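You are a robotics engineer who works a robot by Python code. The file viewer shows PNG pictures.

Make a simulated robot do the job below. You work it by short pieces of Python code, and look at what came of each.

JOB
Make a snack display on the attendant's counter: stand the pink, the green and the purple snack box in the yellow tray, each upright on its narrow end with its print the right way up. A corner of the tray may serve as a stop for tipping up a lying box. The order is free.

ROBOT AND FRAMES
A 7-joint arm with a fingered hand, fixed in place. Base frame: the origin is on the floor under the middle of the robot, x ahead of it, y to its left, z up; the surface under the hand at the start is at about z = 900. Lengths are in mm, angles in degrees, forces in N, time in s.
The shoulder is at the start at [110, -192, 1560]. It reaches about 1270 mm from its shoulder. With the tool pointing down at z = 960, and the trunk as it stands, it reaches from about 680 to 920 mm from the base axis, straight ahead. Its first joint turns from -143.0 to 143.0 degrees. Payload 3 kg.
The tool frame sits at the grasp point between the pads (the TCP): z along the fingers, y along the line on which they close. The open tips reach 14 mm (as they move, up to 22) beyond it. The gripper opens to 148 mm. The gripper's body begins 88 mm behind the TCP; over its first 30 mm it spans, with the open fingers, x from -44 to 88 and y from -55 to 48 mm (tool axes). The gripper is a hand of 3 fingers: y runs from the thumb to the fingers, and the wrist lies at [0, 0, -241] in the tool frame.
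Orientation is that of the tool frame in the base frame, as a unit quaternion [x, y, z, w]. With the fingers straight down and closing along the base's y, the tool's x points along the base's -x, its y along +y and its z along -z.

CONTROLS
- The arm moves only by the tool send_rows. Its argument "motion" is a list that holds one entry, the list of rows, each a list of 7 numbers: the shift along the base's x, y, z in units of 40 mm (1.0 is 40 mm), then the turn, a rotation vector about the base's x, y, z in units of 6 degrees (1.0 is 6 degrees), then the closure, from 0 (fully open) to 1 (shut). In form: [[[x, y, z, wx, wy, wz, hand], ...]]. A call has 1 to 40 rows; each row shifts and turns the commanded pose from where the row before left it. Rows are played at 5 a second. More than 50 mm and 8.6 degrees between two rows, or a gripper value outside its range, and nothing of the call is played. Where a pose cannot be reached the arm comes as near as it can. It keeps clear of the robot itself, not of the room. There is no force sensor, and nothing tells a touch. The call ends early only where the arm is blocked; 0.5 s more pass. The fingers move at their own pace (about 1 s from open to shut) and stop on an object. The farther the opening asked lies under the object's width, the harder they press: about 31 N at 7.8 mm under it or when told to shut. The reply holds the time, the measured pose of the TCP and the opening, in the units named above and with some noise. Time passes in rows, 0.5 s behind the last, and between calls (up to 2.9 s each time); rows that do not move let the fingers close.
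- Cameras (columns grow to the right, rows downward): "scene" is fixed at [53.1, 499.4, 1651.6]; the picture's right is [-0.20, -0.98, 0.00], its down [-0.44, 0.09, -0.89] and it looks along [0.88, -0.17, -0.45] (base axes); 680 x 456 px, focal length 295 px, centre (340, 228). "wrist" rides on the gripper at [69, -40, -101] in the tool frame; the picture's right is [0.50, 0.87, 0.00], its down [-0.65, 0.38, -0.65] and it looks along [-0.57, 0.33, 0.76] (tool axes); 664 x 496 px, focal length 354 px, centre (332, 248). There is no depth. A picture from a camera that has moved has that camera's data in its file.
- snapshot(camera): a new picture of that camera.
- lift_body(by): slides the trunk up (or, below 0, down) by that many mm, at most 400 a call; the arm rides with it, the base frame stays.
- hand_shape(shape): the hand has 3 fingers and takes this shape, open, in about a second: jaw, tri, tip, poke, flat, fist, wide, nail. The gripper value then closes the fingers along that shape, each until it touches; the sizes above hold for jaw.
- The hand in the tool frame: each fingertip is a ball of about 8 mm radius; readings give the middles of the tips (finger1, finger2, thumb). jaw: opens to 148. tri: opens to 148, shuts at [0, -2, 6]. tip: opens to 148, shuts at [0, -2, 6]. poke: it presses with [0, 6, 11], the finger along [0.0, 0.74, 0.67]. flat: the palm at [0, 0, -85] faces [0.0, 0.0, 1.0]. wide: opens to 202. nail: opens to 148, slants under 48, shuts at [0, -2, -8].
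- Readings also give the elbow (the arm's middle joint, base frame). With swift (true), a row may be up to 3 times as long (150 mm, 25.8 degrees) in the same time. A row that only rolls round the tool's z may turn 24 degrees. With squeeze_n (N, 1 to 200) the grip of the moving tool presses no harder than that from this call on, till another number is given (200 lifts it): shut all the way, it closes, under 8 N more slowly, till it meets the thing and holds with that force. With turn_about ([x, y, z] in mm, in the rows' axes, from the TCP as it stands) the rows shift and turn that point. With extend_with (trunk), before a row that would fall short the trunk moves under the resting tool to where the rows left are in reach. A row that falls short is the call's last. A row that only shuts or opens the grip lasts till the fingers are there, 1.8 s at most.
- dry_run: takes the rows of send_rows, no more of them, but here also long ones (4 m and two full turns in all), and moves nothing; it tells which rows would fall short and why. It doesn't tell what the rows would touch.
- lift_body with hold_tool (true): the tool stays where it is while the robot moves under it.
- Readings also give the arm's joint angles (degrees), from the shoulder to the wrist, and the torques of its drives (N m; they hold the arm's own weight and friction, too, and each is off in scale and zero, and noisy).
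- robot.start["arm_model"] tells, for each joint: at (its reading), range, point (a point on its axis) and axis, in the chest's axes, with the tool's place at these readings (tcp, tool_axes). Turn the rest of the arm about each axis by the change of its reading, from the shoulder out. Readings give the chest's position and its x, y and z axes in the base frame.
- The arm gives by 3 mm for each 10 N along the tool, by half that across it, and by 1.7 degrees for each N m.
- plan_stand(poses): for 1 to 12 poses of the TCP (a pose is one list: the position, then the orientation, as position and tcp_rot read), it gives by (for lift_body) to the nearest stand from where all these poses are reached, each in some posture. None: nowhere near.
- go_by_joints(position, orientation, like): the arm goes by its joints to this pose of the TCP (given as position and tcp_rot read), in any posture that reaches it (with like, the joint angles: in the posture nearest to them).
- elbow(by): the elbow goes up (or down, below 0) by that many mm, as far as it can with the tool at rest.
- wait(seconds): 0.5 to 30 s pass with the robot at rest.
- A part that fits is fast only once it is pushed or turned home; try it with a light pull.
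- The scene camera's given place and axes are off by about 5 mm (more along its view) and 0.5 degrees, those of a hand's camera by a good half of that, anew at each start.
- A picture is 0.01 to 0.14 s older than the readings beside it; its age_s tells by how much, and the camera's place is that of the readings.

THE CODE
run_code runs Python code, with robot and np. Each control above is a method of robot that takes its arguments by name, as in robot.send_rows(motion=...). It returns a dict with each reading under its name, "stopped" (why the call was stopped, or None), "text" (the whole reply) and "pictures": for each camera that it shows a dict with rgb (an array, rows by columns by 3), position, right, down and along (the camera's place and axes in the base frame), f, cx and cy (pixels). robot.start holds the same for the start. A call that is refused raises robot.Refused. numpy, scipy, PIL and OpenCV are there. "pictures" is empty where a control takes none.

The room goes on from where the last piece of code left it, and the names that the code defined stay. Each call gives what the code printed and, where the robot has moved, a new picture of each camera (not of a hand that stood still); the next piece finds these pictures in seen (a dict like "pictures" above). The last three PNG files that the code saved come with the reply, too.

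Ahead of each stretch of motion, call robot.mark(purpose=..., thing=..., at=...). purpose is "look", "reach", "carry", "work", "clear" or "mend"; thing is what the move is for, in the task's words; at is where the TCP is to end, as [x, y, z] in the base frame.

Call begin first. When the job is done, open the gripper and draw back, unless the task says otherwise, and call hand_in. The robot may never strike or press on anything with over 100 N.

Request:
begin()

```text
The code runs in /workdir/runs/start0.
time: 0.0
position: [862.8, -274.1, 1300.3]
tcp_rot: [0.001, 1.0, 0.001, -0.001]
finger_gap: 147.6
shape: jaw
fingertips: [[71.9, 41.1, 6.1], [-71.5, 41.4, 6.1], [0.0, -82.2, 6.5]]
joint angles: [49.1, 37.4, -26.7, 4.1, 20.0, -39.5, -78.0]
joint torques: [0.05, 13.36, 6.23, 6.33, -0.3, -0.06, 0.23]
elbow: [605.3, -327.3, 1549.3]
trunk travel left (down, up): [-678.0, 212.0]
chest position: [4.1, -2.8, 1475.4]
chest axes: [[1.0, -0.0004, -0.0022], [0.0004, 1.0, 0.0019], [0.0022, -0.0019, 1.0]]
at 0 s; pictures: scene, wrist
```

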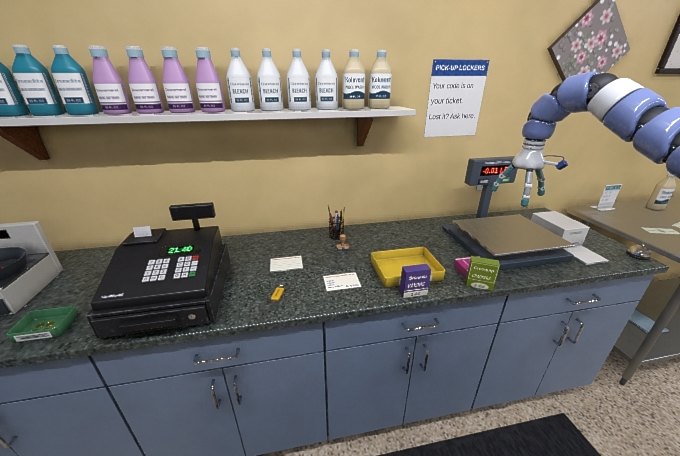

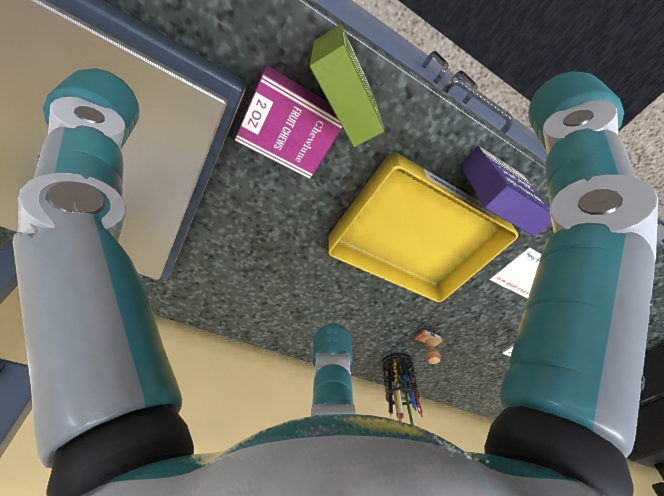

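```python
import pickle
from PIL import Image
S=robot.start
print(S.keys())
print(S['arm_model'])
for k,p in S['pictures'].items():
    print(k,{a:b for a,b in p.items() if a!='rgb'})
def crop(p,box,s,name):
    im=Image.fromarray(np.asarray(p['rgb']).astype(np.uint8)).crop(box)
    im=im.resize((int(im.width*s),int(im.height*s)),Image.LANCZOS); im.save(name)
crop(S['pictures']['scene'],(350,210,530,320),6,'a.png')
crop(S['pictures']['wrist'],(210,10,570,320),3.5,'b.png')
```

```text
dict_keys(['stopped', 'text', 'time', 'position', 'tcp_rot', 'finger_gap', 'shape', 'fingertips', 'joint angles', 'joint torques', 'elbow', 'trunk travel left (down, up)', 'chest position', 'chest axes', 'pictures', 'arm_model'])
{'at': [49.15, 37.35, -26.67, 4.1, 19.99, -39.47, -78.02], 'range': [[-141.0, 141.0], [-24.0, 37.0], [-36.0, 36.0], [-17.0, 37.0], [-164.0, 164.0], [-39.0, 39.0], [-172.0, 172.0]], 'point': [[106.6, -189.0, 85.7], [188.7, -283.9, -83.2], [307.0, -366.1, -26.2], [603.9, -322.7, 76.6], [672.2, -308.2, 114.6], [856.5, -269.4, 70.7], [856.7, -269.5, 10.7]], 'axis': [[0.0022, -0.0019, -1.0], [-2.2692, -1.9624, -0.0012], [0.4954, -0.5718, -1.8514], [0.1363, -3.8092, 1.2129], [0.859, 0.183, 0.4781], [0.62, -2.9352, 0.0094], [0.0034, -0.0025, -1.0]], 'slides': [False, False, False, False, False, False, False], 'tcp': [857.3, -270.0, -170.0], 'tool_axes': [[-1.0, 0.0009, -0.0034], [0.0009, 1.0, -0.0025], [0.0034, -0.0025, -1.0]]}
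scene {'position': array([  53.1,  499.4, 1651.6]), 'right': array([-0.1957, -0.9807,  0.    ]), 'down': array([-0.4411,  0.088 , -0.8931]), 'along': array([ 0.8759, -0.1748, -0.4498]), 'f': 295.0, 'cx': 340.0, 'cy': 228.0, 'age_s': 0.043}
wrist {'position': array([ 794.3, -315.3, 1400.8]), 'right': array([-0.4974,  0.8676,  0.0019]), 'down': array([0.6565, 0.3749, 0.6545]), 'along': array([ 0.5671,  0.3268, -0.7561]), 'f': 353.8, 'cx': 332.0, 'cy': 248.0, 'age_s': 0.054}
at 0 s; pictures: a.png, b.png
```

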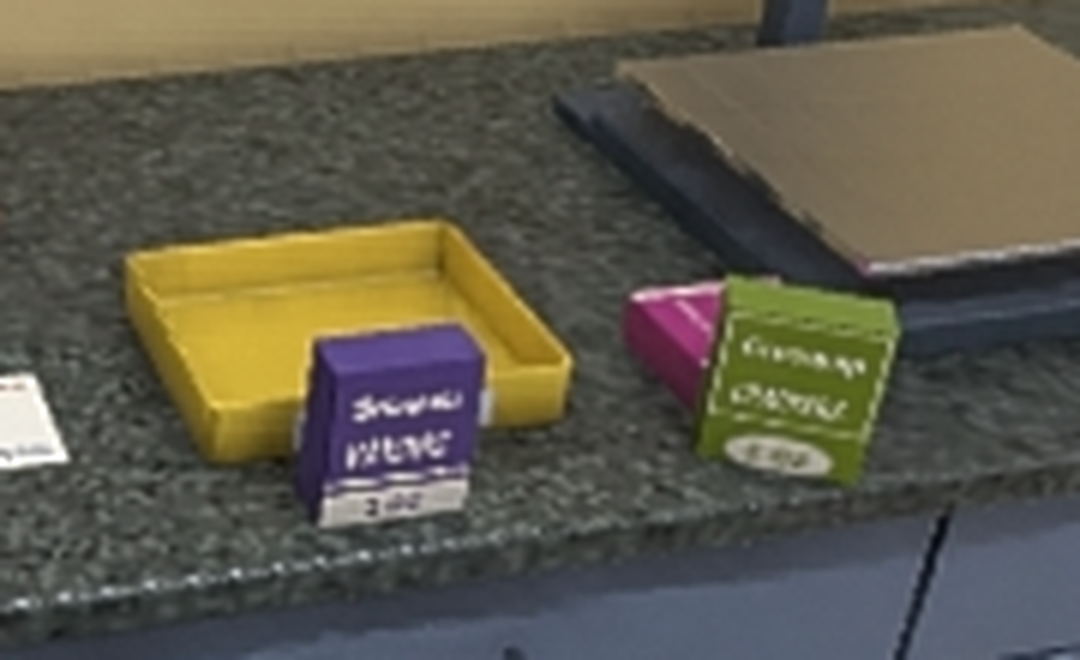

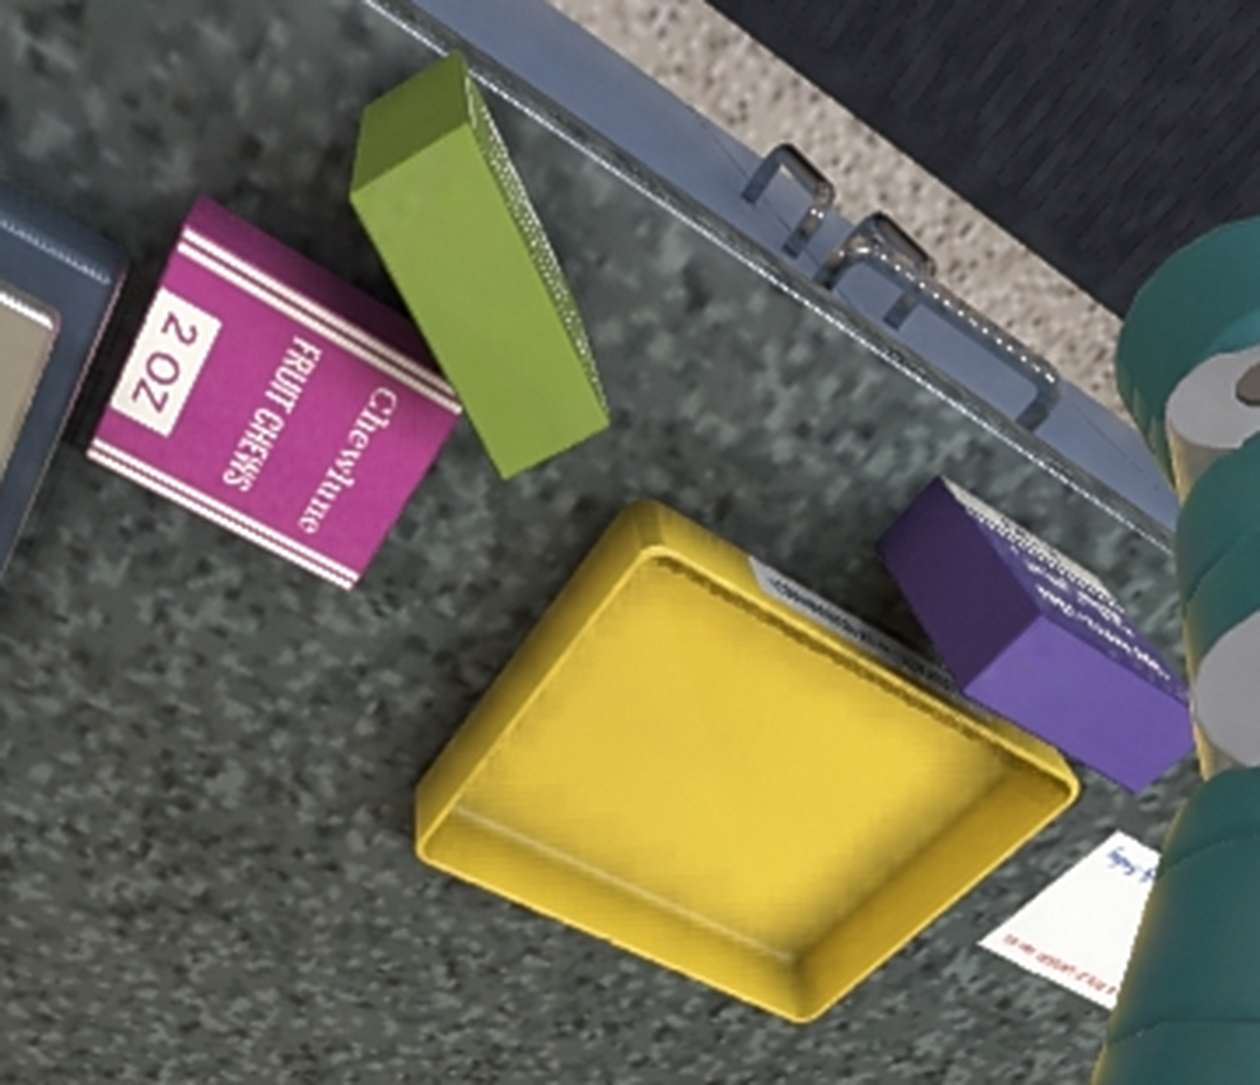

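```python
from scipy.spatial.transform import Rotation as R
np.set_printoptions(precision=1,suppress=True,linewidth=150)
def ray(p,uv):
    d=np.array(p['along'])+np.array(p['right'])*(uv[0]-p['cx'])/p['f']+np.array(p['down'])*(uv[1]-p['cy'])/p['f']
    return np.array(p['position'],float),d/np.linalg.norm(d)
def onz(p,uv,z):
    o,d=ray(p,uv); return o+d*(z-o[2])/d[2]
def tri(*obs):
    A=np.zeros((3,3));b=np.zeros(3)
    for p,uv in obs:
        o,d=ray(p,uv);M=np.eye(3)-np.outer(d,d);A+=M;b+=M@o
    X=np.linalg.solve(A,b)
    return X,[round(float(np.linalg.norm(np.cross(X-ray(p,uv)[0],ray(p,uv)[1]))),1) for p,uv in obs]
def proj(p,X):
    v=np.asarray(X,float)-np.array(p['position']);z=v@np.array(p['along'])
    return np.stack([p['cx']+p['f']*(v@np.array(p['right']))/z,p['cy']+p['f']*(v@np.array(p['down']))/z],-1)
sc0=S['pictures']['scene'];w0=S['pictures']['wrist']
a=lambda x,y:(350+x/6,210+y/6)
b=lambda x,y:(210+x/3.5,10+y/3.5)
pts={'tray far right top':(a(445,220),b(418,855)),'tray far left top':(a(124,258),b(805,1022)),'tray near left top':(a(210,408),b(1082,788)),'tray near right top':(a(575,362),b(650,545)),
'tray near right bottom':(a(562,422),b(645,500)),
'green top front right':(a(897,335),b(468,122)),'green top back right':(a(893,301),b(351,195)),'green top back left':(a(728,276),b(507,479)),'green top front left':(a(725,312),b(610,424)),'green bottom front right':(a(857,485),b(460,52)),
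'purple top front right':(a(485,358),b(1040,613)),'purple top back right':(a(461,323),b(962,690)),'purple top back left':(a(314,340),b(1138,792)),'purple bottom front right':(a(466,510),b(941,477)),
'pink far left top':(a(630,295),b(352,590))}
for k,(u,v) in pts.items(): print(k,*tri((sc0,u),(w0,v)))
```

```text
tray far right top [1143.8 -119.   954.3] [0.2, 0.2]
tray far left top [1153.7  137.   944.3] [0.4, 0.4]
tray near left top [958.2 136.  945.8] [0.3, 0.3]
tray near right top [ 952.7 -121.5  953.2] [1.9, 1.9]
tray near right bottom [ 951.4 -117.3  906.4] [4.2, 4.2]
green top front right [ 849.6 -270.7 1024.2] [3.2, 3.2]
green top back right [ 880.2 -289.9 1027.7] [3.2, 3.2]
green top back left [ 930.7 -206.9 1025.4] [2.0, 2.0]
green top front left [ 901.1 -186.7 1018.9] [2.3, 2.3]
green bottom front right [ 849.4 -270.7  907.2] [5.1, 5.1]
purple top front right [ 883.8  -12.1 1017.1] [0.5, 0.5]
purple top back right [ 920.6  -13.6 1019.1] [0.8, 0.8]
purple top back left [ 922.1   85.1 1017.7] [0.3, 0.3]
purple bottom front right [882.  -12.3 902.1] [3.9, 3.9]
pink far left top [1034.4 -212.8  944.2] [1.7, 1.7]
at 0 s; pictures: none, as the robot has not moved
```

```python
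for z in (938,944):
    P=[onz(w0,b(*q),z) for q in [(186,224),(464,404),(352,590),(87,453)]]
    print(z,np.array(P),[np.linalg.norm(P[i]-P[(i+1)%4]).round(1) for i in range(4)])
print('pink bottom',onz(w0,b(203,195),903))
print('scale base corner',onz(w0,b(128,262),925),onz(w0,b(128,262),903),onz(w0,b(60,318),960))
print('scale plate corner',tri((sc0,a(866,268)),(w0,b(58,318))))
print('scale plate far',tri((sc0,a(617,65)),(w0,(160,279))))
print('scale base far',tri((sc0,a(553,97)),(w0,(169,281))))
print('counter edge',onz(w0,b(375,0),903),onz(w0,b(1170,550),903))
crop(w0,(130,40,350,300),4.5,'a.png')
crop(sc0,(420,140,680,320),4.5,'b.png')
```

```text
938 [[ 940.7 -326.6  938. ]
 [ 947.2 -210.4  938. ]
 [1039.3 -210.3  938. ]
 [1037.  -328.1  938. ]] [np.float64(116.5), np.float64(92.1), np.float64(117.8), np.float64(96.4)]
944 [[ 938.8 -326.5  944. ]
 [ 945.3 -211.7  944. ]
 [1036.2 -211.7  944. ]
 [1033.9 -327.9  944. ]] [np.float64(115.0), np.float64(90.9), np.float64(116.3), np.float64(95.1)]
pink bottom [ 939.4 -325.9  903. ]
scale base corner [ 967.1 -340.3  925. ] [ 975.1 -341.4  903. ] [ 983.4 -352.3  960. ]
scale plate corner (array([ 971.2, -350.8,  988.1]), [0.5, 0.5])
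scale plate far (array([1303. , -351.4,  991.3]), [1.1, 1.1])
scale base far (array([1377.6, -341.3,  926.6]), [0.6, 0.6])
counter edge [ 855.2 -299.4  903. ] [859.6 103.9 903. ]
at 0 s; pictures: a.png, b.png
```

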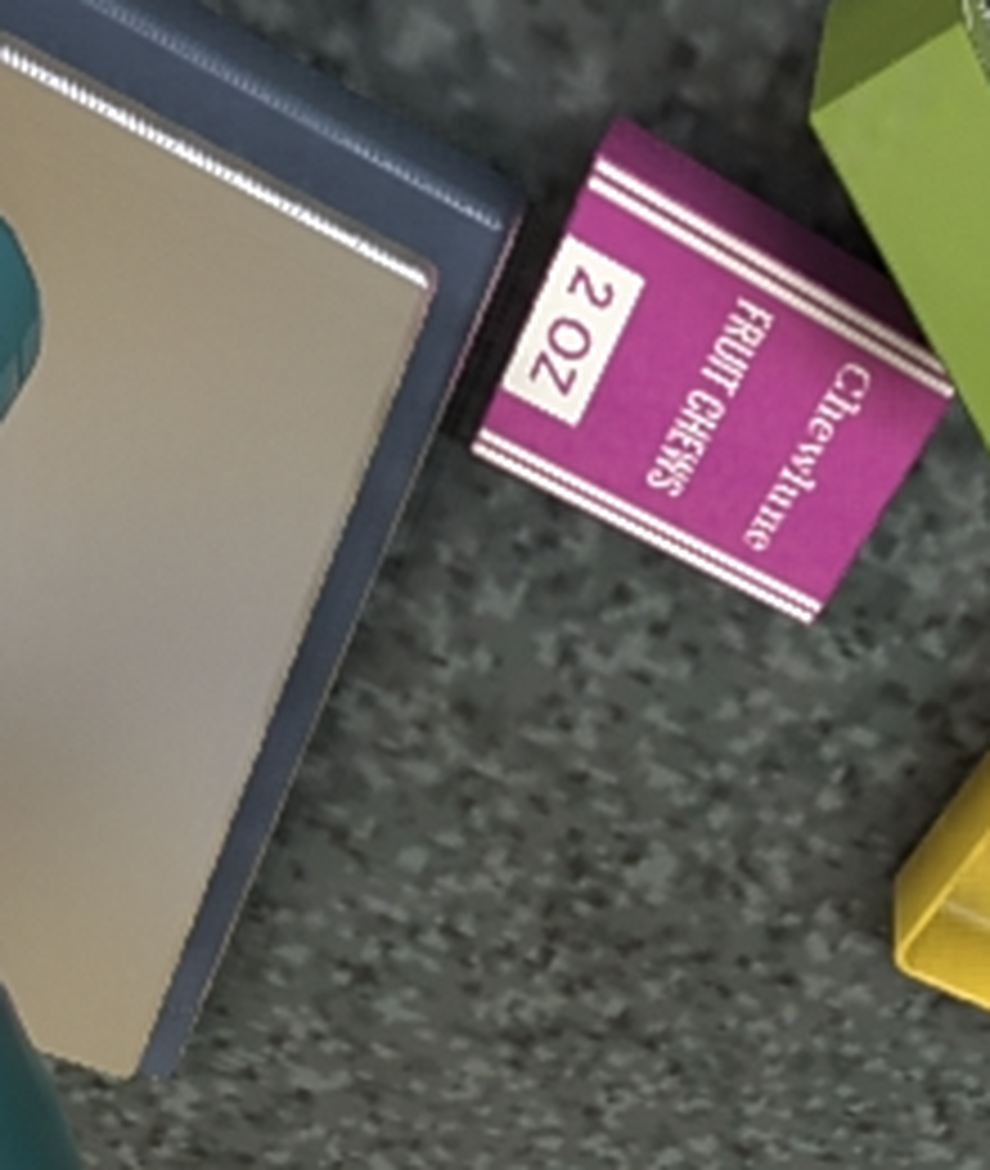

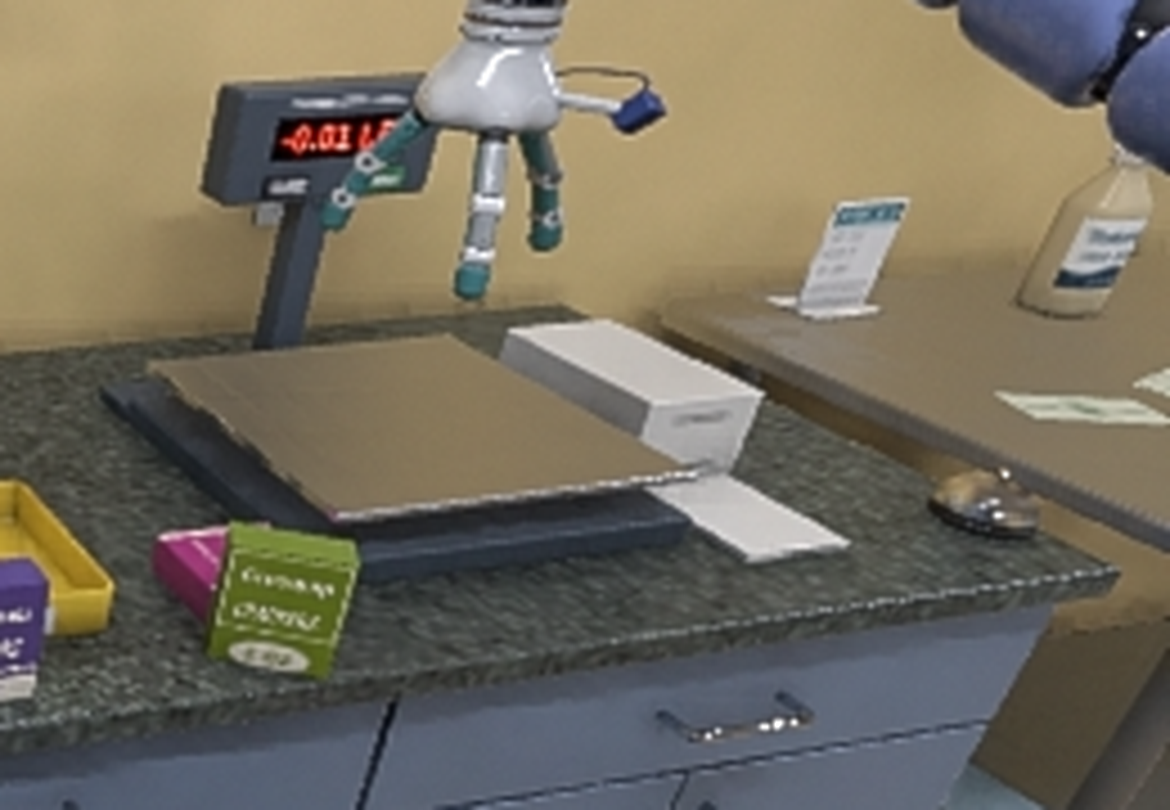

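```python
from scipy.optimize import least_squares
def adj(p,d):
    q=dict(p);Rr=R.from_rotvec(np.radians(d[3:6]))
    q['position']=np.array(p['position'])+d[:3]
    for k in('right','down','along'): q[k]=Rr.apply(np.array(p[k]))
    return q
def corner(bx,z0,s):
    # bx: cx,cy,yaw,dx,dy,h ; s: signs (sx,sy,top)
    c,sn=np.cos(np.radians(bx[2])),np.sin(np.radians(bx[2]))
    u,v=s[0]*bx[3]/2,s[1]*bx[4]/2
    return np.array([bx[0]+c*u-sn*v,bx[1]+sn*u+c*v,z0+s[2]*bx[5]])
OB=[('g',(-1,-1,1),'s',a(897,335)),('g',(1,-1,1),'s',a(893,301)),('g',(1,1,1),'s',a(728,276)),('g',(-1,1,1),'s',a(725,312)),('g',(-1,-1,0),'s',a(857,485)),('g',(-1,1,0),'s',a(696,455)),
('g',(-1,-1,1),'w',b(468,122)),('g',(1,-1,1),'w',b(351,195)),('g',(1,1,1),'w',b(507,479)),('g',(-1,1,1),'w',b(610,424)),('g',(-1,-1,0),'w',b(460,52)),('g',(1,-1,0),'w',b(364,107)),
('p',(-1,-1,1),'s',a(485,358)),('p',(1,-1,1),'s',a(461,323)),('p',(1,1,1),'s',a(314,340)),('p',(-1,-1,0),'s',a(466,510)),('p',(-1,1,0),'s',a(318,528)),('p',(-1,1,1),'s',a(331,376)),
('p',(-1,-1,1),'w',b(1040,613)),('p',(1,-1,1),'w',b(962,690)),('p',(1,1,1),'w',b(1138,792)),('p',(-1,-1,0),'w',b(941,477)),('p',(1,-1,0),'w',b(875,545)),
('k',(-1,-1,1),'w',b(186,224)),('k',(-1,1,1),'w',b(466,404)),('k',(1,1,1),'w',b(352,590)),('k',(1,-1,1),'w',b(87,453)),('k',(-1,-1,0),'w',b(203,195)),('k',(1,1,1),'s',a(628,295)),('k',(1,1,0),'s',a(624,338)),
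('t',(1,-1,1),'s',a(447,218)),('t',(1,1,1),'s',a(122,257)),('t',(-1,1,1),'s',a(208,411)),('t',(-1,-1,1),'s',a(578,363)),
('t',(1,-1,1),'w',b(412,858)),('t',(1,1,1),'w',b(806,1027)),('t',(-1,1,1),'w',b(1088,786)),('t',(-1,-1,1),'w',b(648,538))]
names=['g','p','k','t']
x0=np.r_[[890,-238,-30,36,98,118],[903,36,0,37,98,116],[990,-268,0,95,116,37],[1052,8,0,195,258,46],903,np.zeros(12)]
def res(x):
    cams={'s':adj(sc0,x[25:31]),'w':adj(w0,x[31:37])};r=[]
    for n,s,c,uv in OB:
        i=names.index(n);r+=list((proj(cams[c],corner(x[6*i:6*i+6],x[24],s))-uv)/(0.6 if n!='t' else 1.2))
    r+=list(x[25:28]/5)+list(x[28:31]/.5)+list(x[31:34]/3)+list(x[34:37]/.3)+[(x[24]-900)/5]
    return np.array(r)
f=least_squares(res,x0);x=f.x
print(x[:24].reshape(4,6),x[24],x[25:31].round(2),x[31:].round(2),np.sqrt(np.mean(f.fun**2)))
def Q(z,y):
    z=np.array(z,float);z/=np.linalg.norm(z);y=np.array(y,float);y-=z*(y@z);y/=np.linalg.norm(y)
    return R.from_matrix(np.c_[np.cross(y,z),y,z])
def fw(t): return [np.sin(np.radians(t)),0,-np.cos(np.radians(t))]
for pos in ([890,-238,1000],[903,36,1000],[1100,-50,1000],[1100,65,1000],[990,-255,925],[1010,8,1000]):
  for t in (0,20,40,80):
    try:
        r=robot.plan_stand(poses=[list(pos)+list(Q(fw(t),[1,0,0.01]).as_quat())])
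        print(pos,t,r['text'][:150].replace('\n',' | '))
    except Exception as e: print(pos,t,e)
```

```text
[[ 894.1 -234.6  -31.1   38.    98.9  118.3]
 [ 903.8   44.5   -0.5   38.4   99.8  116.2]
 [ 990.8 -268.4   -1.6   96.   118.9   39.7]
 [1056.1   14.2   -0.   200.9  260.4   45.8]] 895.6384047993273 [ 1.8  0.1 -3.8  0.4 -0.1  0.1] [-0.7 -0.   2.9 -0.   0.2  0.1] 0.6661179215315275
[890, -238, 1000] 0 by: -100.0
[890, -238, 1000] 20 by: 0.0
[890, -238, 1000] 40 by: 0.0
[890, -238, 1000] 80 by: 0.0
[903, 36, 1000] 0 by: -200.0
[903, 36, 1000] 20 by: 0.0
[903, 36, 1000] 40 by: 0.0
[903, 36, 1000] 80 by: 0.0
[1100, -50, 1000] 0 by: None
[1100, -50, 1000] 20 by: None
[1100, -50, 1000] 40 by: -300.0
[1100, -50, 1000] 80 by: -300.0
[1100, 65, 1000] 0 by: None
[1100, 65, 1000] 20 by: None
[1100, 65, 1000] 40 by: -300.0
[1100, 65, 1000] 80 by: -300.0
[990, -255, 925] 0 by: None
[990, -255, 925] 20 by: -200.0
[990, -255, 925] 40 by: -100.0
[990, -255, 925] 80 by: -100.0
[1010, 8, 1000] 0 by: None
[1010, 8, 1000] 20 by: -300.0
[1010, 8, 1000] 40 by: -100.0
[1010, 8, 1000] 80 by: -100.0
at 0 s; pictures: scene, wrist
```

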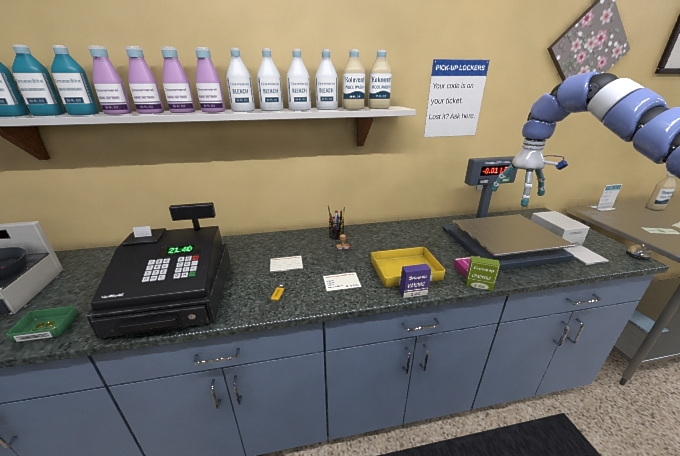

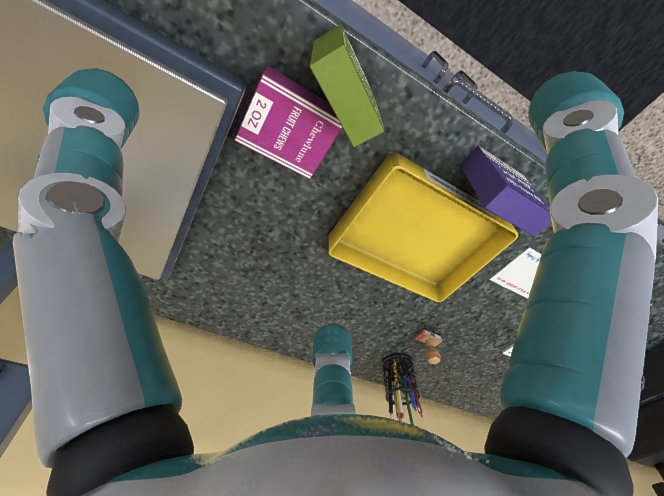

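```python
AM=S['arm_model'];q0=np.array(AM['at']);RG=np.array(AM['range']);PT=np.array(AM['point']);AX=np.array(AM['axis'])
CH=np.array(S['chest position']);CA=np.array(S['chest axes']).T
def fk(q,dz=0,full=False):
    Rm=np.eye(3);t=np.zeros(3);pts=[]
    for i in range(7):
        pts.append(Rm@PT[i]+t)
        Ri=R.from_rotvec(AX[i]*np.radians(q[i]-q0[i])).as_matrix()
        t=t+Rm@(PT[i]-Ri@PT[i]);Rm=Rm@Ri
    p=CA@(Rm@np.array(AM['tcp'])+t)+CH+[0,0,dz];M=CA@Rm@np.array(AM['tool_axes']).T
    if full: return p,M,np.array(pts)@CA.T+CH+[0,0,dz]
    return p,M
print(fk(q0,0,True))
def ik(p,Rt,dz,qi,n=1):
    best=None
    for k in range(n):
        qs=np.clip(qi,RG[:,0]+.01,RG[:,1]-.01) if k==0 else RG[:,0]+np.random.rand(7)*(RG[:,1]-RG[:,0])
        def r(q):
            pp,M=fk(q,dz);return np.r_[pp-p,300*(R.from_matrix(M)*Rt.inv()).as_rotvec(),0.002*(q-qs)]
        f=least_squares(r,qs,bounds=(RG[:,0],RG[:,1]),max_nfev=60)
        e=np.linalg.norm(f.fun[:6])
        if best is None or e<best[0]: best=(e,f.x)
        if e<.5:break
    return best
import time;t0=time.time()
for dz in(-200,-300,-400,-500):
  for pos,t in (([1090,65,1000],25),([1090,65,1000],30),([1090,65,1000],35),([1090,-45,1000],30),([1010,65,1000],20),([903,44,1000],30),([894,-235,1000],30)):
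    e,q=ik(np.array(pos),Q(fw(t),[1,0,0.01]),dz,q0,2);print(dz,pos,t,round(e,1),q)
print(time.time()-t0)
```

```text
(array([ 860.9, -272.8, 1303. ]), array([[-1.,  0.,  0.],
       [ 0.,  1., -0.],
       [-0., -0., -1.]]), array([[ 110.8, -192. , 1560.5],
       [ 192.5, -286.6, 1391.2],
       [ 310.9, -369. , 1447.8],
       [ 608. , -325.9, 1550.1],
       [ 676.4, -311.5, 1587.9],
       [ 860.6, -272.7, 1543.7],
       [ 860.7, -272.7, 1483.7]]))
-200 [1090, 65, 1000] 25 50.4 [ -9.1  29.   -4.4   8.4  -7.5 -30.4  15.1]
-200 [1090, 65, 1000] 30 36.3 [ -9.5  28.8  -4.5   8.4  -9.2 -29.2  15.6]
-200 [1090, 65, 1000] 35 22.8 [ -9.9  28.6  -4.6   8.4 -11.2 -27.9  16.3]
-200 [1090, -45, 1000] 30 15.5 [ -2.5  29.   -4.2   8.5  -5.7 -29.8   9.1]
-200 [1010, 65, 1000] 20 3.6 [-10.2  29.5  -4.3   8.4  -6.7 -34.3  16.2]
-200 [903, 44, 1000] 30 0.0 [ 29.9  37.  -35.6  -0.7  -0.5 -23.9  44.1]
-200 [894, -235, 1000] 30 32.0 [ 56.5  37.  -36.   -0.2  13.4 -23.1  16.9]
-300 [1090, 65, 1000] 25 57.2 [ -8.9  31.5  -4.3   8.4  -6.5 -32.5  14.6]
-300 [1090, 65, 1000] 30 42.5 [ -9.3  31.3  -4.5   8.4  -8.2 -31.4  14.9]
-300 [1090, 65, 1000] 35 28.2 [ -9.7  31.2  -4.6   8.4 -10.  -30.1  15.4]
-300 [1090, -45, 1000] 30 22.3 [ -2.4  31.5  -4.1   8.5  -4.7 -32.1   8.8]
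-300 [1010, 65, 1000] 20 12.6 [-10.   32.1  -4.3   8.5  -5.7 -36.5  15.8]
-300 [903, 44, 1000] 30 6.8 [ 34.4  37.  -36.    5.8   1.4 -32.3  41. ]
-300 [894, -235, 1000] 30 0.0 [  52.8   22.2  -36.     6.3  151.2   25.5 -169.2]
-400 [1090, 65, 1000] 25 73.8 [ -8.7  33.8  -4.3   8.5  -5.5 -34.2  14.2]
-400 [1090, 65, 1000] 30 58.7 [ -9.   33.7  -4.4   8.4  -7.1 -33.1  14.3]
-400 [1090, 65, 1000] 35 43.8 [ -9.4  33.6  -4.6   8.4  -8.8 -31.9  14.5]
-400 [1090, -45, 1000] 30 39.2 [ -2.2  33.9  -4.    8.5  -3.6 -33.8   8.5]
-400 [1010, 65, 1000] 20 31.6 [ -9.8  34.6  -4.2   8.5  -4.6 -38.2  15.4]
-400 [903, 44, 1000] 30 0.0 [ 31.9  36.7 -33.2  10.9   0.7 -39.   37.7]
-400 [894, -235, 1000] 30 6.9 [ 62.4  37.  -36.   12.5  15.2 -38.8  24. ]
-500 [1090, 65, 1000] 25 99.2 [ -8.5  36.   -4.1   8.5  -4.6 -35.4  13.7]
-500 [1090, 65, 1000] 30 83.9 [ -8.8  35.9  -4.3   8.5  -6.1 -34.3  13.7]
-500 [1090, 65, 1000] 35 68.7 [ -9.1  35.8  -4.5   8.4  -7.6 -33.2  13.8]
-500 [1090, -45, 1000] 30 65.4 [ -1.9  36.2  -3.9   8.5  -2.5 -35.1   8.3]
-500 [1010, 65, 1000] 20 60.0 [ -9.8  37.   -3.9   8.2  -3.6 -39.   14.9]
-500 [903, 44, 1000] 30 15.2 [-47.1  37.   17.8  10.9 -20.1 -39.   -4.5]
-500 [894, -235, 1000] 30 55.2 [ 59.8  37.  -32.   14.3  20.4 -39.   23.5]
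11.635263204574585
at 0 s; pictures: none, as the robot has not moved
```

```python
def pose(p,Rt): return [float(v) for v in p]+[float(v) for v in Rt.as_quat()]
def ps(*P):
    try: return robot.plan_stand(poses=[pose(*x) for x in P]).get('by')
    except Exception as e: return str(e)
r=robot.plan_stand(poses=[pose([1100,65,1000],Q(fw(40),[1,0,0]))]);print(r)
for pos in ([1100,70,1000],[1080,70,1000],[1100,-45,1000],[1050,70,1000],[1010,70,1000],[1010,-45,1000]):
    print(pos,[(t,ps((pos,Q(fw(t),[1,0,0.01])))) for t in (10,15,20,25,30,35,40)])
p0=np.array(S['position']);R0=R.from_quat(S['tcp_rot'])
Rt=Q(fw(30),[1,0,0]);
row=list((np.array([894,-235,1050])-p0)/40)+list(np.degrees((Rt*R0.inv()).as_rotvec())/6)+[0]
r=robot.dry_run(motion=[[row]]);print(r)
```

```text
{'stopped': None, 'text': 'by: -300.0', 'by': -300.0, 'pictures': {}}
[1100, 70, 1000] [(10, None), (15, None), (20, None), (25, None), (30, None), (35, None), (40, -200.0)]
[1080, 70, 1000] [(10, None), (15, None), (20, None), (25, None), (30, None), (35, -200.0), (40, -300.0)]
[1100, -45, 1000] [(10, None), (15, None), (20, None), (25, None), (30, None), (35, -300.0), (40, -300.0)]
[1050, 70, 1000] [(10, None), (15, None), (20, None), (25, None), (30, -300.0), (35, -300.0), (40, -300.0)]
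[1010, 70, 1000] [(10, None), (15, None), (20, -200.0), (25, -300.0), (30, -300.0), (35, -200.0), (40, -200.0)]
[1010, -45, 1000] [(10, None), (15, -200.0), (20, -300.0), (25, -200.0), (30, -200.0), (35, -100.0), (40, -100.0)]
{'stopped': None, 'text': 'would fall short: row 1 (row 1: joint 3, 6 at its end (1 is at the shoulder); short by 139.0 mm and 52.0 degrees; another posture of the arm reaches the last pose; with extend_with the robot looks for a place from which the rows are in reach)\nfingertips at the last pose, as now bent (base frame): [[931.0, -163.0, 1066.0], [931.0, -305.0, 1067.0], [825.0, -235.0, 1005.0]]', 'would fall short': 'row 1 (row 1: joint 3, 6 at its end (1 is at the shoulder); short by 139.0 mm and 52.0 degrees; another posture of the arm reaches the last pose; with extend_with the robot looks for a place from which the rows are in reach)', 'fingertips at the last pose, as now bent (base frame)': [[931.0, -163.0, 1066.0], [931.0, -305.0, 1067.0], [825.0, -235.0, 1005.0]], 'pictures': {}}
at 0 s; pictures: scene, wrist
```

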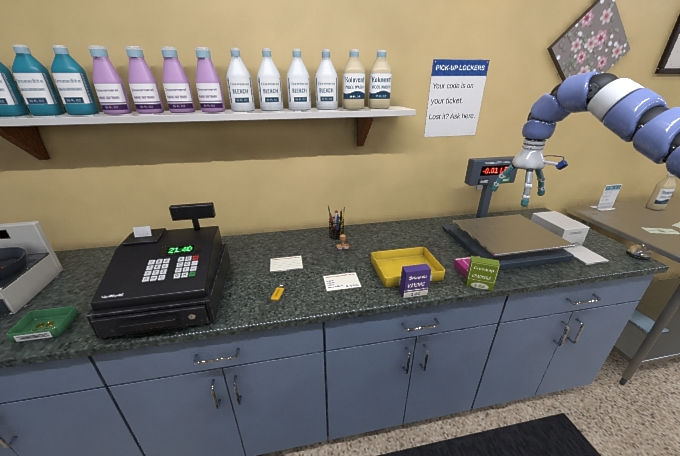

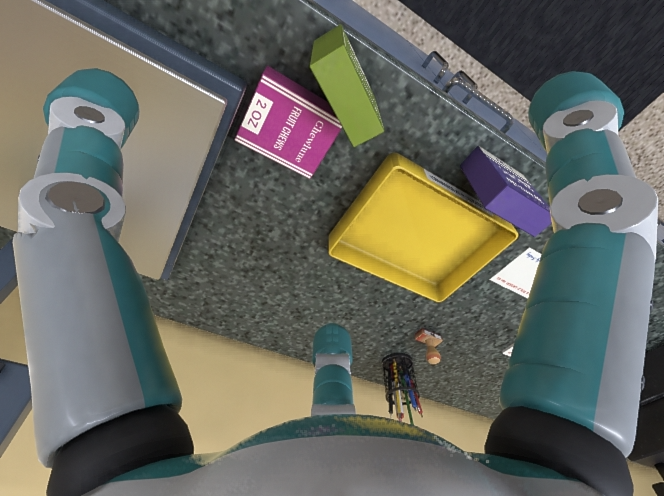

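```python
def zdir(az,t):
    # hand comes from azimuth az (deg, direction TCP->wrist), t = lean from vertical
    az,t=np.radians(az),np.radians(t)
    return -np.array([np.cos(az)*np.sin(t),np.sin(az)*np.sin(t),np.cos(t)])
t0=time.time()
for az in (90,100,110,120,135):
    out=[]
    for t in (10,20,30,45,55,65):
        z=zdir(az,t);Rt=Q(z,[0,0,-1])
        mid=np.array([991,-245,918]);p=mid-Rt.apply([0,32,6])
        out.append((t,ps((p,Rt))))
    print(az,out)
print(time.time()-t0)
```

```text
90 [(10, None), (20, None), (30, None), (45, None), (55, None), (65, None)]
100 [(10, None), (20, None), (30, None), (45, None), (55, None), (65, None)]
110 [(10, None), (20, None), (30, -300.0), (45, -400.0), (55, -400.0), (65, -400.0)]
120 [(10, None), (20, -300.0), (30, -300.0), (45, -300.0), (55, -300.0), (65, -300.0)]
135 [(10, None), (20, -300.0), (30, -300.0), (45, -200.0), (55, -200.0), (65, -200.0)]
4.63271427154541
at 0 s; pictures: scene, wrist
```

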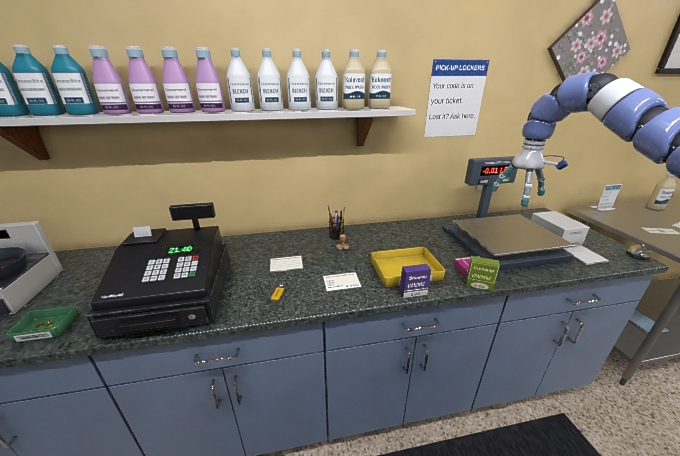

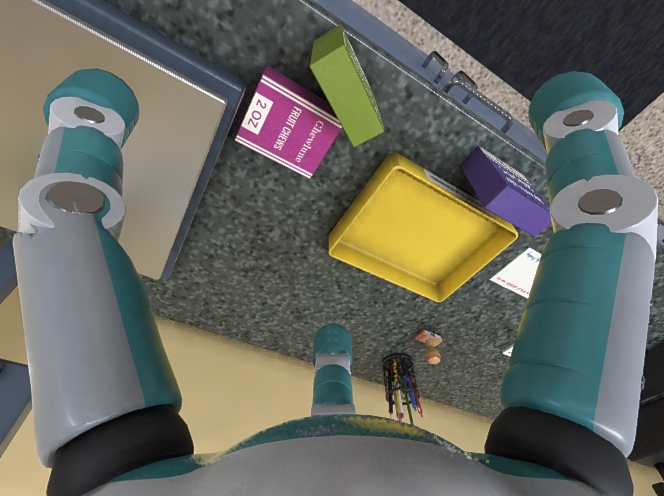

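```python
def totool(X,p,Rt): return Rt.inv().apply(np.asarray(X)-p)
def on_tool_plane(pic,uv,p,Rt,n,dd):
    o,d=ray(pic,uv);o=totool(o,p,Rt);d=Rt.inv().apply(d);n=np.array(n,float)
    return o+d*(dd-o@n)/(d@n)
for uv in [(74,197),(90,113),(90,70),(43,115),(138,105),(22,240),(50,465),(180,405)]:
    print(uv,on_tool_plane(w0,uv,p0,R0,[1,0,0],10),on_tool_plane(w0,uv,p0,R0,[1,0,0],0))
for tip in S['fingertips']: print(proj(w0,p0+R0.apply(tip)),proj(sc0,p0+R0.apply(tip)))
crop(sc0,(485,120,585,220),9,'a.png')
for t in (30,40,50,60):
    out=[]
    for zx in (8,10,12,14,16,18):
        sx=np.sin(np.radians(zx));c=np.cos(np.radians(zx))
        z=np.array([sx,-c*np.sin(np.radians(t)),-c*np.cos(np.radians(t))]);Rt=Q(z,[0,0,-1])
        mid=np.array([991,-240,918]);p=mid-Rt.apply([0,32,6])
        out.append((zx,ps((p,Rt))))
    print(t,out)
```

```text
(74, 197) [ 10.  -66.3 -41. ] [  0.  -70.6 -30.9]
(90, 113) [ 10.  -77.6 -11.1] [  0.  -83.8   4.1]
(90, 70) [ 10.  -87.2   9.2] [  0.  -95.1  27.8]
(43, 115) [ 10.  -83.2 -20. ] [  0.  -90.4  -6.3]
(138, 105) [ 10.  -71.7   3.1] [  0.  -77.   20.8]
(22, 240) [ 10.  -67.3 -54.9] [  0.  -71.7 -47.1]
(50, 465) [ 10.  -46.8 -85.3] [  0.  -47.8 -82.7]
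(180, 405) [ 10.  -34.5 -75.1] [  0.  -33.4 -70.7]
[576.8 110.8] [521.  205.6]
[335.2 348.4] [491.8 190.8]
[100.  112.8] [537.  195.4]
30 [(8, None), (10, -300.0), (12, -300.0), (14, -300.0), (16, -300.0), (18, -400.0)]
40 [(8, None), (10, -300.0), (12, -400.0), (14, -400.0), (16, -400.0), (18, -400.0)]
50 [(8, None), (10, -300.0), (12, -400.0), (14, -400.0), (16, -400.0), (18, -400.0)]
60 [(8, None), (10, None), (12, -400.0), (14, -400.0), (16, -400.0), (18, -400.0)]
at 0 s; pictures: scene, wrist, a.png
```

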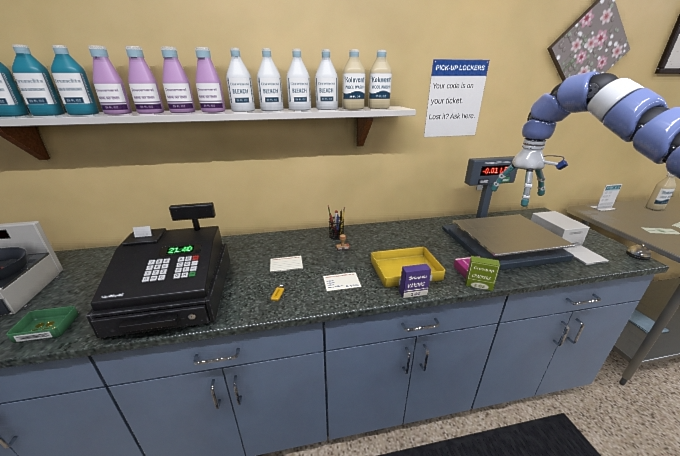

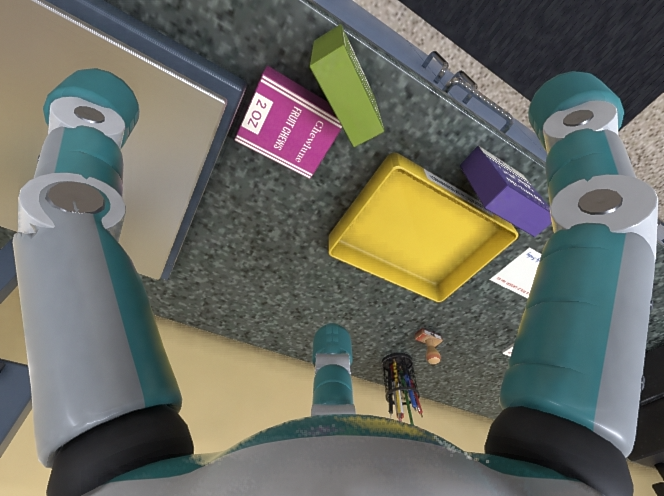

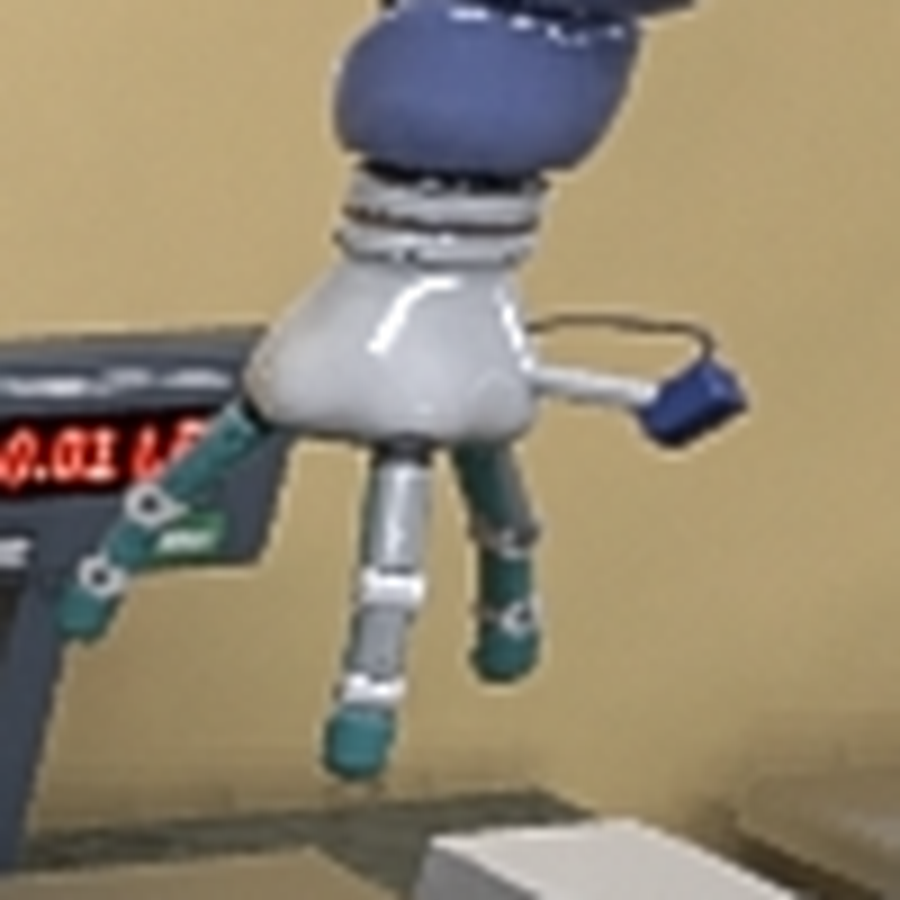

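```python
NH=np.round(np.linalg.norm(AX,axis=1)).astype(int);AU=AX/np.linalg.norm(AX,axis=1)[:,None]
def rot(a,deg):
    t=np.radians(deg);K=np.array([[0,-a[2],a[1]],[a[2],0,-a[0]],[-a[1],a[0],0]]);return np.eye(3)+np.sin(t)*K+(1-np.cos(t))*K@K
d=AU[6].copy();H=[None]*7
for i in range(6,-1,-1):
    hs=[PT[i]]
    for k in range(NH[i]):
        if i not in(0,4,6): d=rot(AU[i],-q0[i])@d
        if k<NH[i]-1: hs.insert(0,hs[0]-80*d)
    H[i]=hs
    if i>0:
        v=hs[0]-PT[i-1];print(i,np.linalg.norm(v).round(1),np.linalg.norm(np.cross(v,d)).round(2))
HJ=[(i,h) for i in range(7) for h in H[i]]
TA=np.array(AM['tool_axes']).T;TP=np.array(AM['tcp'])
def fk(q,dz=0,full=False):
    Rm=np.eye(3);t=np.zeros(3);pts=[];Rs=[rot(AU[i],q[i]-q0[i]) for i in range(7)]
    for i,h in HJ:
        pts.append(Rm@h+t);t=t+Rm@(h-Rs[i]@h);Rm=Rm@Rs[i]
    p=CA@(Rm@TP+t)+CH+[0,0,dz];M=CA@Rm@TA
    if full: return p,M,np.array(pts)@CA.T+CH+[0,0,dz]
    return p,M
def hand(az,t,flip=False):
    z=zdir(az,t);return Q(z,[0,0,-1] if flip else [0,0,1])
PIN=np.array([0,33.5,6])
def tcp_for(mid,Rt,pin=PIN): return np.array(mid,float)-Rt.apply(pin)
Rg=hand(148.9,40);Rp=hand(179.5,40);Rb=hand(180,40)
K={'g':(tcp_for([894,-235,990],Rg),Rg),'gpre':(tcp_for([894,-235,990],Rg)-Rg.apply([0,0,70]),Rg),'p':(tcp_for([904,44,988],Rp),Rp),'ppre':(tcp_for([904,44,988],Rp)-Rp.apply([0,0,60]),Rp),
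'gb':(tcp_for([1110,-54,994],Rb),Rb),'pb':(tcp_for([1110,82,992],Rb),Rb)}
z=np.array([np.sin(np.radians(11)),-.98*np.sin(np.radians(50)),-.98*np.cos(np.radians(50))]);Rk=Q(z,[0,0,-1]);K['k']=(tcp_for([991,-235,916],Rk),Rk)
K['kb']=(tcp_for([995,14,992],Rb),Rb)
for dz in(-200,-300,-400):
  for k,(p,Rt) in K.items():
    e,q=ik(p,Rt,dz,q0,3);print(dz,k,p,round(e,1),q)
```

```text
6 60.0 0.05
5 67.3 0.74
4 79.5 0.05
3 78.2 0.13
2 79.3 0.17
1 84.6 0.72
-200 g [ 868.7 -219.8  973.1] 0.0 [ 14.3  13.9 -33.3  24.2 -77.8 -31.4   6. ]
-200 gpre [ 830.2 -196.5 1026.7] 0.0 [  4.3  15.5 -31.4  27.  -83.2 -33.9   0.3]
-200 p [874.5  44.3 971.1] 0.0 [  0.2  14.5 -31.8  23.2 -63.9 -31.6  -2.4]
-200 ppre [ 835.9   44.6 1017. ] 0.0 [ -6.1  15.2 -32.5  25.8 -71.1 -33.5  -7.9]
-200 gb [1080.5  -54.   977.1] 0.0 [ 18.3  26.4 -20.4   7.6 -20.3 -24.7  18.4]
-200 pb [1080.5   82.   975.1] 0.0 [  0.2  29.8 -13.9   2.9 -19.4 -21.8  29.9]
-200 k [ 995.1 -251.   945.8] 0.0 [-10.7  30.3  -2.3  -0.6 -50.8 -30.  -88.4]
-200 kb [965.5  14.  975.1] 0.0 [ 17.9  18.3 -31.8  16.  -49.  -29.8   9.5]
-300 g [ 868.7 -219.8  973.1] 0.0 [ 12.9  18.  -31.6  24.2 -77.2 -35.6   4. ]
-300 gpre [ 830.2 -196.5 1026.7] 71.6 [-17.3  16.6  36.   30.2  55.7 -39.   57.1]
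-300 p [874.5  44.3 971.1] 0.0 [  1.   18.3 -32.1  23.  -64.3 -35.3  -2. ]
-300 ppre [ 835.9   44.6 1017. ] 0.0 [ -5.3  19.5 -31.5  25.2 -70.7 -37.5  -7.3]
-300 gb [1080.5  -54.   977.1] 0.0 [ 16.   29.2 -18.7   8.1 -14.8 -27.5  17.6]
-300 pb [1080.5   82.   975.1] 0.0 [ -4.7  31.5 -10.5   4.4 -15.4 -25.2  25.2]
-300 k [ 995.1 -251.   945.8] 0.0 [ -0.9  33.5  -9.3  -1.4 -47.7 -32.2 -90.2]
-300 kb [965.5  14.  975.1] 0.0 [ 22.7  22.7 -33.8  14.7 -43.3 -32.6  14.4]
-400 g [ 868.7 -219.8  973.1] 35.3 [-54.6  26.   36.   16.6  -2.7 -39.   16.9]
-400 gpre [ 830.2 -196.5 1026.7] 18.5 [ 14.1  23.1 -36.   23.7 -86.9 -39.    1.7]
-400 p [874.5  44.3 971.1] 0.0 [  6.5  22.9 -33.2  21.1 -59.6 -38.7   2.8]
-400 ppre [ 835.9   44.6 1017. ] 34.6 [-74.5  28.8  36.   16.2  -1.9 -39.    3.6]
-400 gb [1080.5  -54.   977.1] 0.0 [ 18.4  36.1 -18.9   2.6  -2.7 -25.8  21.4]
-400 pb [1080.5   82.   975.1] 0.0 [-15.5  36.5  -3.    0.2 -12.4 -24.3  21.5]
-400 k [ 995.1 -251.   945.8] 2.3 [-10.9  35.4  -2.5  -0.7 -50.4 -33.1 -99.3]
-400 kb [965.5  14.  975.1] 0.0 [ 35.3  32.4 -35.6   9.4 -16.5 -32.2  30.8]
at 0 s; pictures: none, as the robot has not moved
```

```python
qk=np.array([-10.7,30.3,-2.3,-0.6,-50.8,-30.,-88.4])
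def hk(zx,t):
    c=np.cos(np.radians(zx));return Q([np.sin(np.radians(zx)),-c*np.sin(np.radians(t)),-c*np.cos(np.radians(t))],[0,0,-1])
for dz in(-150,-200,-250,-300,-350):
  for t in (45,55):
    out=[]
    for zx in (0,2,4,6,8,10):
        Rk=hk(zx,t);e,q=ik(tcp_for([991,-232,916],Rk),Rk,dz,qk,1);out.append((zx,round(float(e),1)))
    print(dz,t,out,q)
Rk=hk(10,52);e,q=ik(tcp_for([991,-232,916],Rk),Rk,-250,qk,1);print(fk(q,-250,True)[2])
```

```text
-150 45 [(0, 37.1), (2, 30.7), (4, 24.2), (6, 17.7), (8, 11.3), (10, 4.8)] [ -9.6  29.5  -2.   -0.4 -46.  -29.  -88.1]
-150 55 [(0, 46.4), (2, 39.7), (4, 33.0), (6, 26.4), (8, 19.8), (10, 13.1)] [-12.1  28.7  -2.3  -0.7 -55.6 -29.4 -82.1]
-200 45 [(0, 33.4), (2, 26.9), (4, 20.3), (6, 13.8), (8, 7.2), (10, 0.7)] [ -9.7  30.8  -2.1  -0.4 -45.7 -30.1 -90.7]
-200 55 [(0, 41.3), (2, 34.5), (4, 27.8), (6, 21.0), (8, 14.3), (10, 7.5)] [-12.2  29.9  -2.4  -0.7 -55.4 -30.4 -84.9]
-250 45 [(0, 31.8), (2, 25.2), (4, 18.6), (6, 11.9), (8, 5.3), (10, 0.0)] [-14.8  32.9   1.5  -1.9 -46.3 -29.7 -92.3]
-250 55 [(0, 38.2), (2, 31.4), (4, 24.6), (6, 17.7), (8, 10.9), (10, 4.1)] [-12.2  31.2  -2.4  -0.7 -55.2 -31.3 -87.7]
-300 45 [(0, 32.3), (2, 25.6), (4, 19.0), (6, 12.3), (8, 5.6), (10, 0.0)] [-13.1  34.3   0.3  -2.2 -46.  -30.6 -93.9]
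-300 55 [(0, 37.3), (2, 30.4), (4, 23.5), (6, 16.6), (8, 9.7), (10, 2.8)] [-12.2  32.4  -2.5  -0.8 -55.2 -32.1 -90.6]
-350 45 [(0, 34.9), (2, 28.2), (4, 21.5), (6, 14.8), (8, 8.1), (10, 1.4)] [ -9.7  34.5  -2.3  -0.5 -45.4 -32.7 -98.2]
-350 55 [(0, 38.4), (2, 31.4), (4, 24.5), (6, 17.5), (8, 10.6), (10, 3.7)] [-12.3  33.7  -2.6  -0.8 -55.2 -32.7 -93.5]
[[ 110.8 -192.  1310.5]
 [ 110.1 -192.2 1225.9]
 [ 151.  -183.9 1157.7]
 [ 220.8 -169.7 1121.3]
 [ 298.3 -154.2 1127.3]
 [ 375.8 -135.1 1133.3]
 [ 450.7 -113.3 1139.1]
 [ 527.3  -91.1 1144.3]
 [ 604.   -68.8 1148.6]
 [ 680.8  -46.5 1152. ]
 [ 757.1  -24.5 1154.5]
 [ 821.6   -5.1 1157.1]
 [ 897.2  -17.5 1134.1]
 [ 949.8  -61.  1092.3]
 [ 960.5 -107.5 1055.9]]
at 0 s; pictures: none, as the robot has not moved
```

```python
from scipy.spatial.transform import Slerp
from scipy.interpolate import PchipInterpolator
cur={'p':p0.copy(),'R':R0,'g':0.0}
def mkrows(way,start=None,step=35,astep=7,ease=True):
    # way: list of (p,R,g); smooth path through the waypoints
    st=start or cur
    P=[np.array(st['p'],float)]+[np.array(w[0],float) for w in way];Rs=[st['R']]+[w[1] for w in way];G=[st['g']]+[w[2] for w in way]
    T=[0]
    for i in range(1,len(P)):
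        s=way[i-1][3] if len(way[i-1])>3 else step
        T.append(T[-1]+max(np.linalg.norm(P[i]-P[i-1])/s,np.degrees((Rs[i]*Rs[i-1].inv()).magnitude())/astep,0.3))
    T=np.array(T);n=int(np.ceil(T[-1]+(1 if ease else 0)))
    w=np.ones(n)
    if ease and n>=3: w[0]=w[-1]=.5
    ts=np.r_[0,np.cumsum(w)]/w.sum()*T[-1];ts[-1]=T[-1]
    PP=PchipInterpolator(T,np.array(P))(ts);RR=Slerp(T,R.concatenate(Rs))(ts);GG=np.interp(ts,T,G)
    rows=[[float(v) for v in np.r_[(PP[i+1]-PP[i])/40,np.degrees((RR[i+1]*RR[i].inv()).as_rotvec())/6,GG[i+1]]] for i in range(n)]
    return rows,PP,RR
def dry(way,**k):
    rows,_,_=mkrows(way,**k);r=robot.dry_run(motion=[rows]);print(len(rows),'rows:',r['text'])
LOG=[]
def show(r):
    LOG.append(r);print({k:r.get(k) for k in('stopped','time','position','tcp_rot','finger_gap','fingertips','joint angles','joint torques','chest position')})
def go(way,kw={},**k):
    rows,_,_=mkrows(way,**k);r=robot.send_rows(motion=[rows],**kw)
    cur.update(p=np.array(way[-1][0],float),R=way[-1][1],g=way[-1][2]);show(r)
    print('err',np.array(r['position'])-cur['p'],np.degrees((R.from_quat(r['tcp_rot'])*cur['R'].inv()).as_rotvec()))
    return r
PIN=np.array([0,33.5,9])
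gt=tcp_for([894+4.3,-234.6-2.6,998],Rg,PIN);gpre=gt-Rg.apply([0,0,75]);print(gt,gpre)
dry([(gpre+[0,0,240],Rg,0)])
for qi in ([4.3,15.5,-31.4,27.,-83.2,-33.9,0.3],[0,12,-20,30,-100,-33,-10],[-20,12,10,32,-130,-33,-30]):
    e,q=ik(gpre,Rg,-240,np.array(qi),1);print(e,q);print(fk(q,-240,True)[2][[3,5,7,9,11,13]])
```

```text
[ 871.4 -221.   983.4] [ 830.1 -196.1 1040.8]
19 rows: would fall short: row 6, 7, 8, 9, 10, 11, 12, 13, 14, 15, 16, 17, 18 (row 6: joint 3, 6 at its end (1 is at the shoulder); short by 6.0 mm and 7.0 degrees; another posture of the arm reaches the last pose; with extend_with the robot looks for a place from which the rows are in reach)
fingertips at the last pose, as now bent (base frame): [[896.0, -153.0, 1303.0], [823.0, -275.0, 1304.0], [778.0, -166.0, 1225.0]]
3.971853414371804e-05 [  4.7  17.8 -31.   26.6 -84.2 -36.   -0.7]
[[ 180.8 -197.8 1094.6]
 [ 302.2 -166.6 1006.2]
 [ 390.3  -41.1  992.9]
 [ 503.2    4.9 1089.8]
 [ 568.4  -36.5 1214.6]
 [ 697.6 -116.2 1225.2]]
0.0003714040956691571 [ -0.7  18.1 -24.8  27.6 -77.7 -37.8  -1.9]
[[ 182.2 -191.1 1095.3]
 [ 305.  -156.3 1006.6]
 [ 403.7  -41.6  980. ]
 [ 517.3    2.5 1076.4]
 [ 571.   -35.  1207.8]
 [ 697.6 -116.2 1225.2]]
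9.323097586313642e-05 [ -1.   18.1 -24.4  27.6 -77.3 -37.9  -1.9]
[[ 182.2 -190.8 1095.3]
 [ 305.1 -155.7 1006.6]
 [ 404.4  -41.7  979.3]
 [ 518.1    2.2 1075.7]
 [ 571.1  -35.  1207.4]
 [ 697.6 -116.2 1225.2]]
at 0 s; pictures: scene, wrist
```

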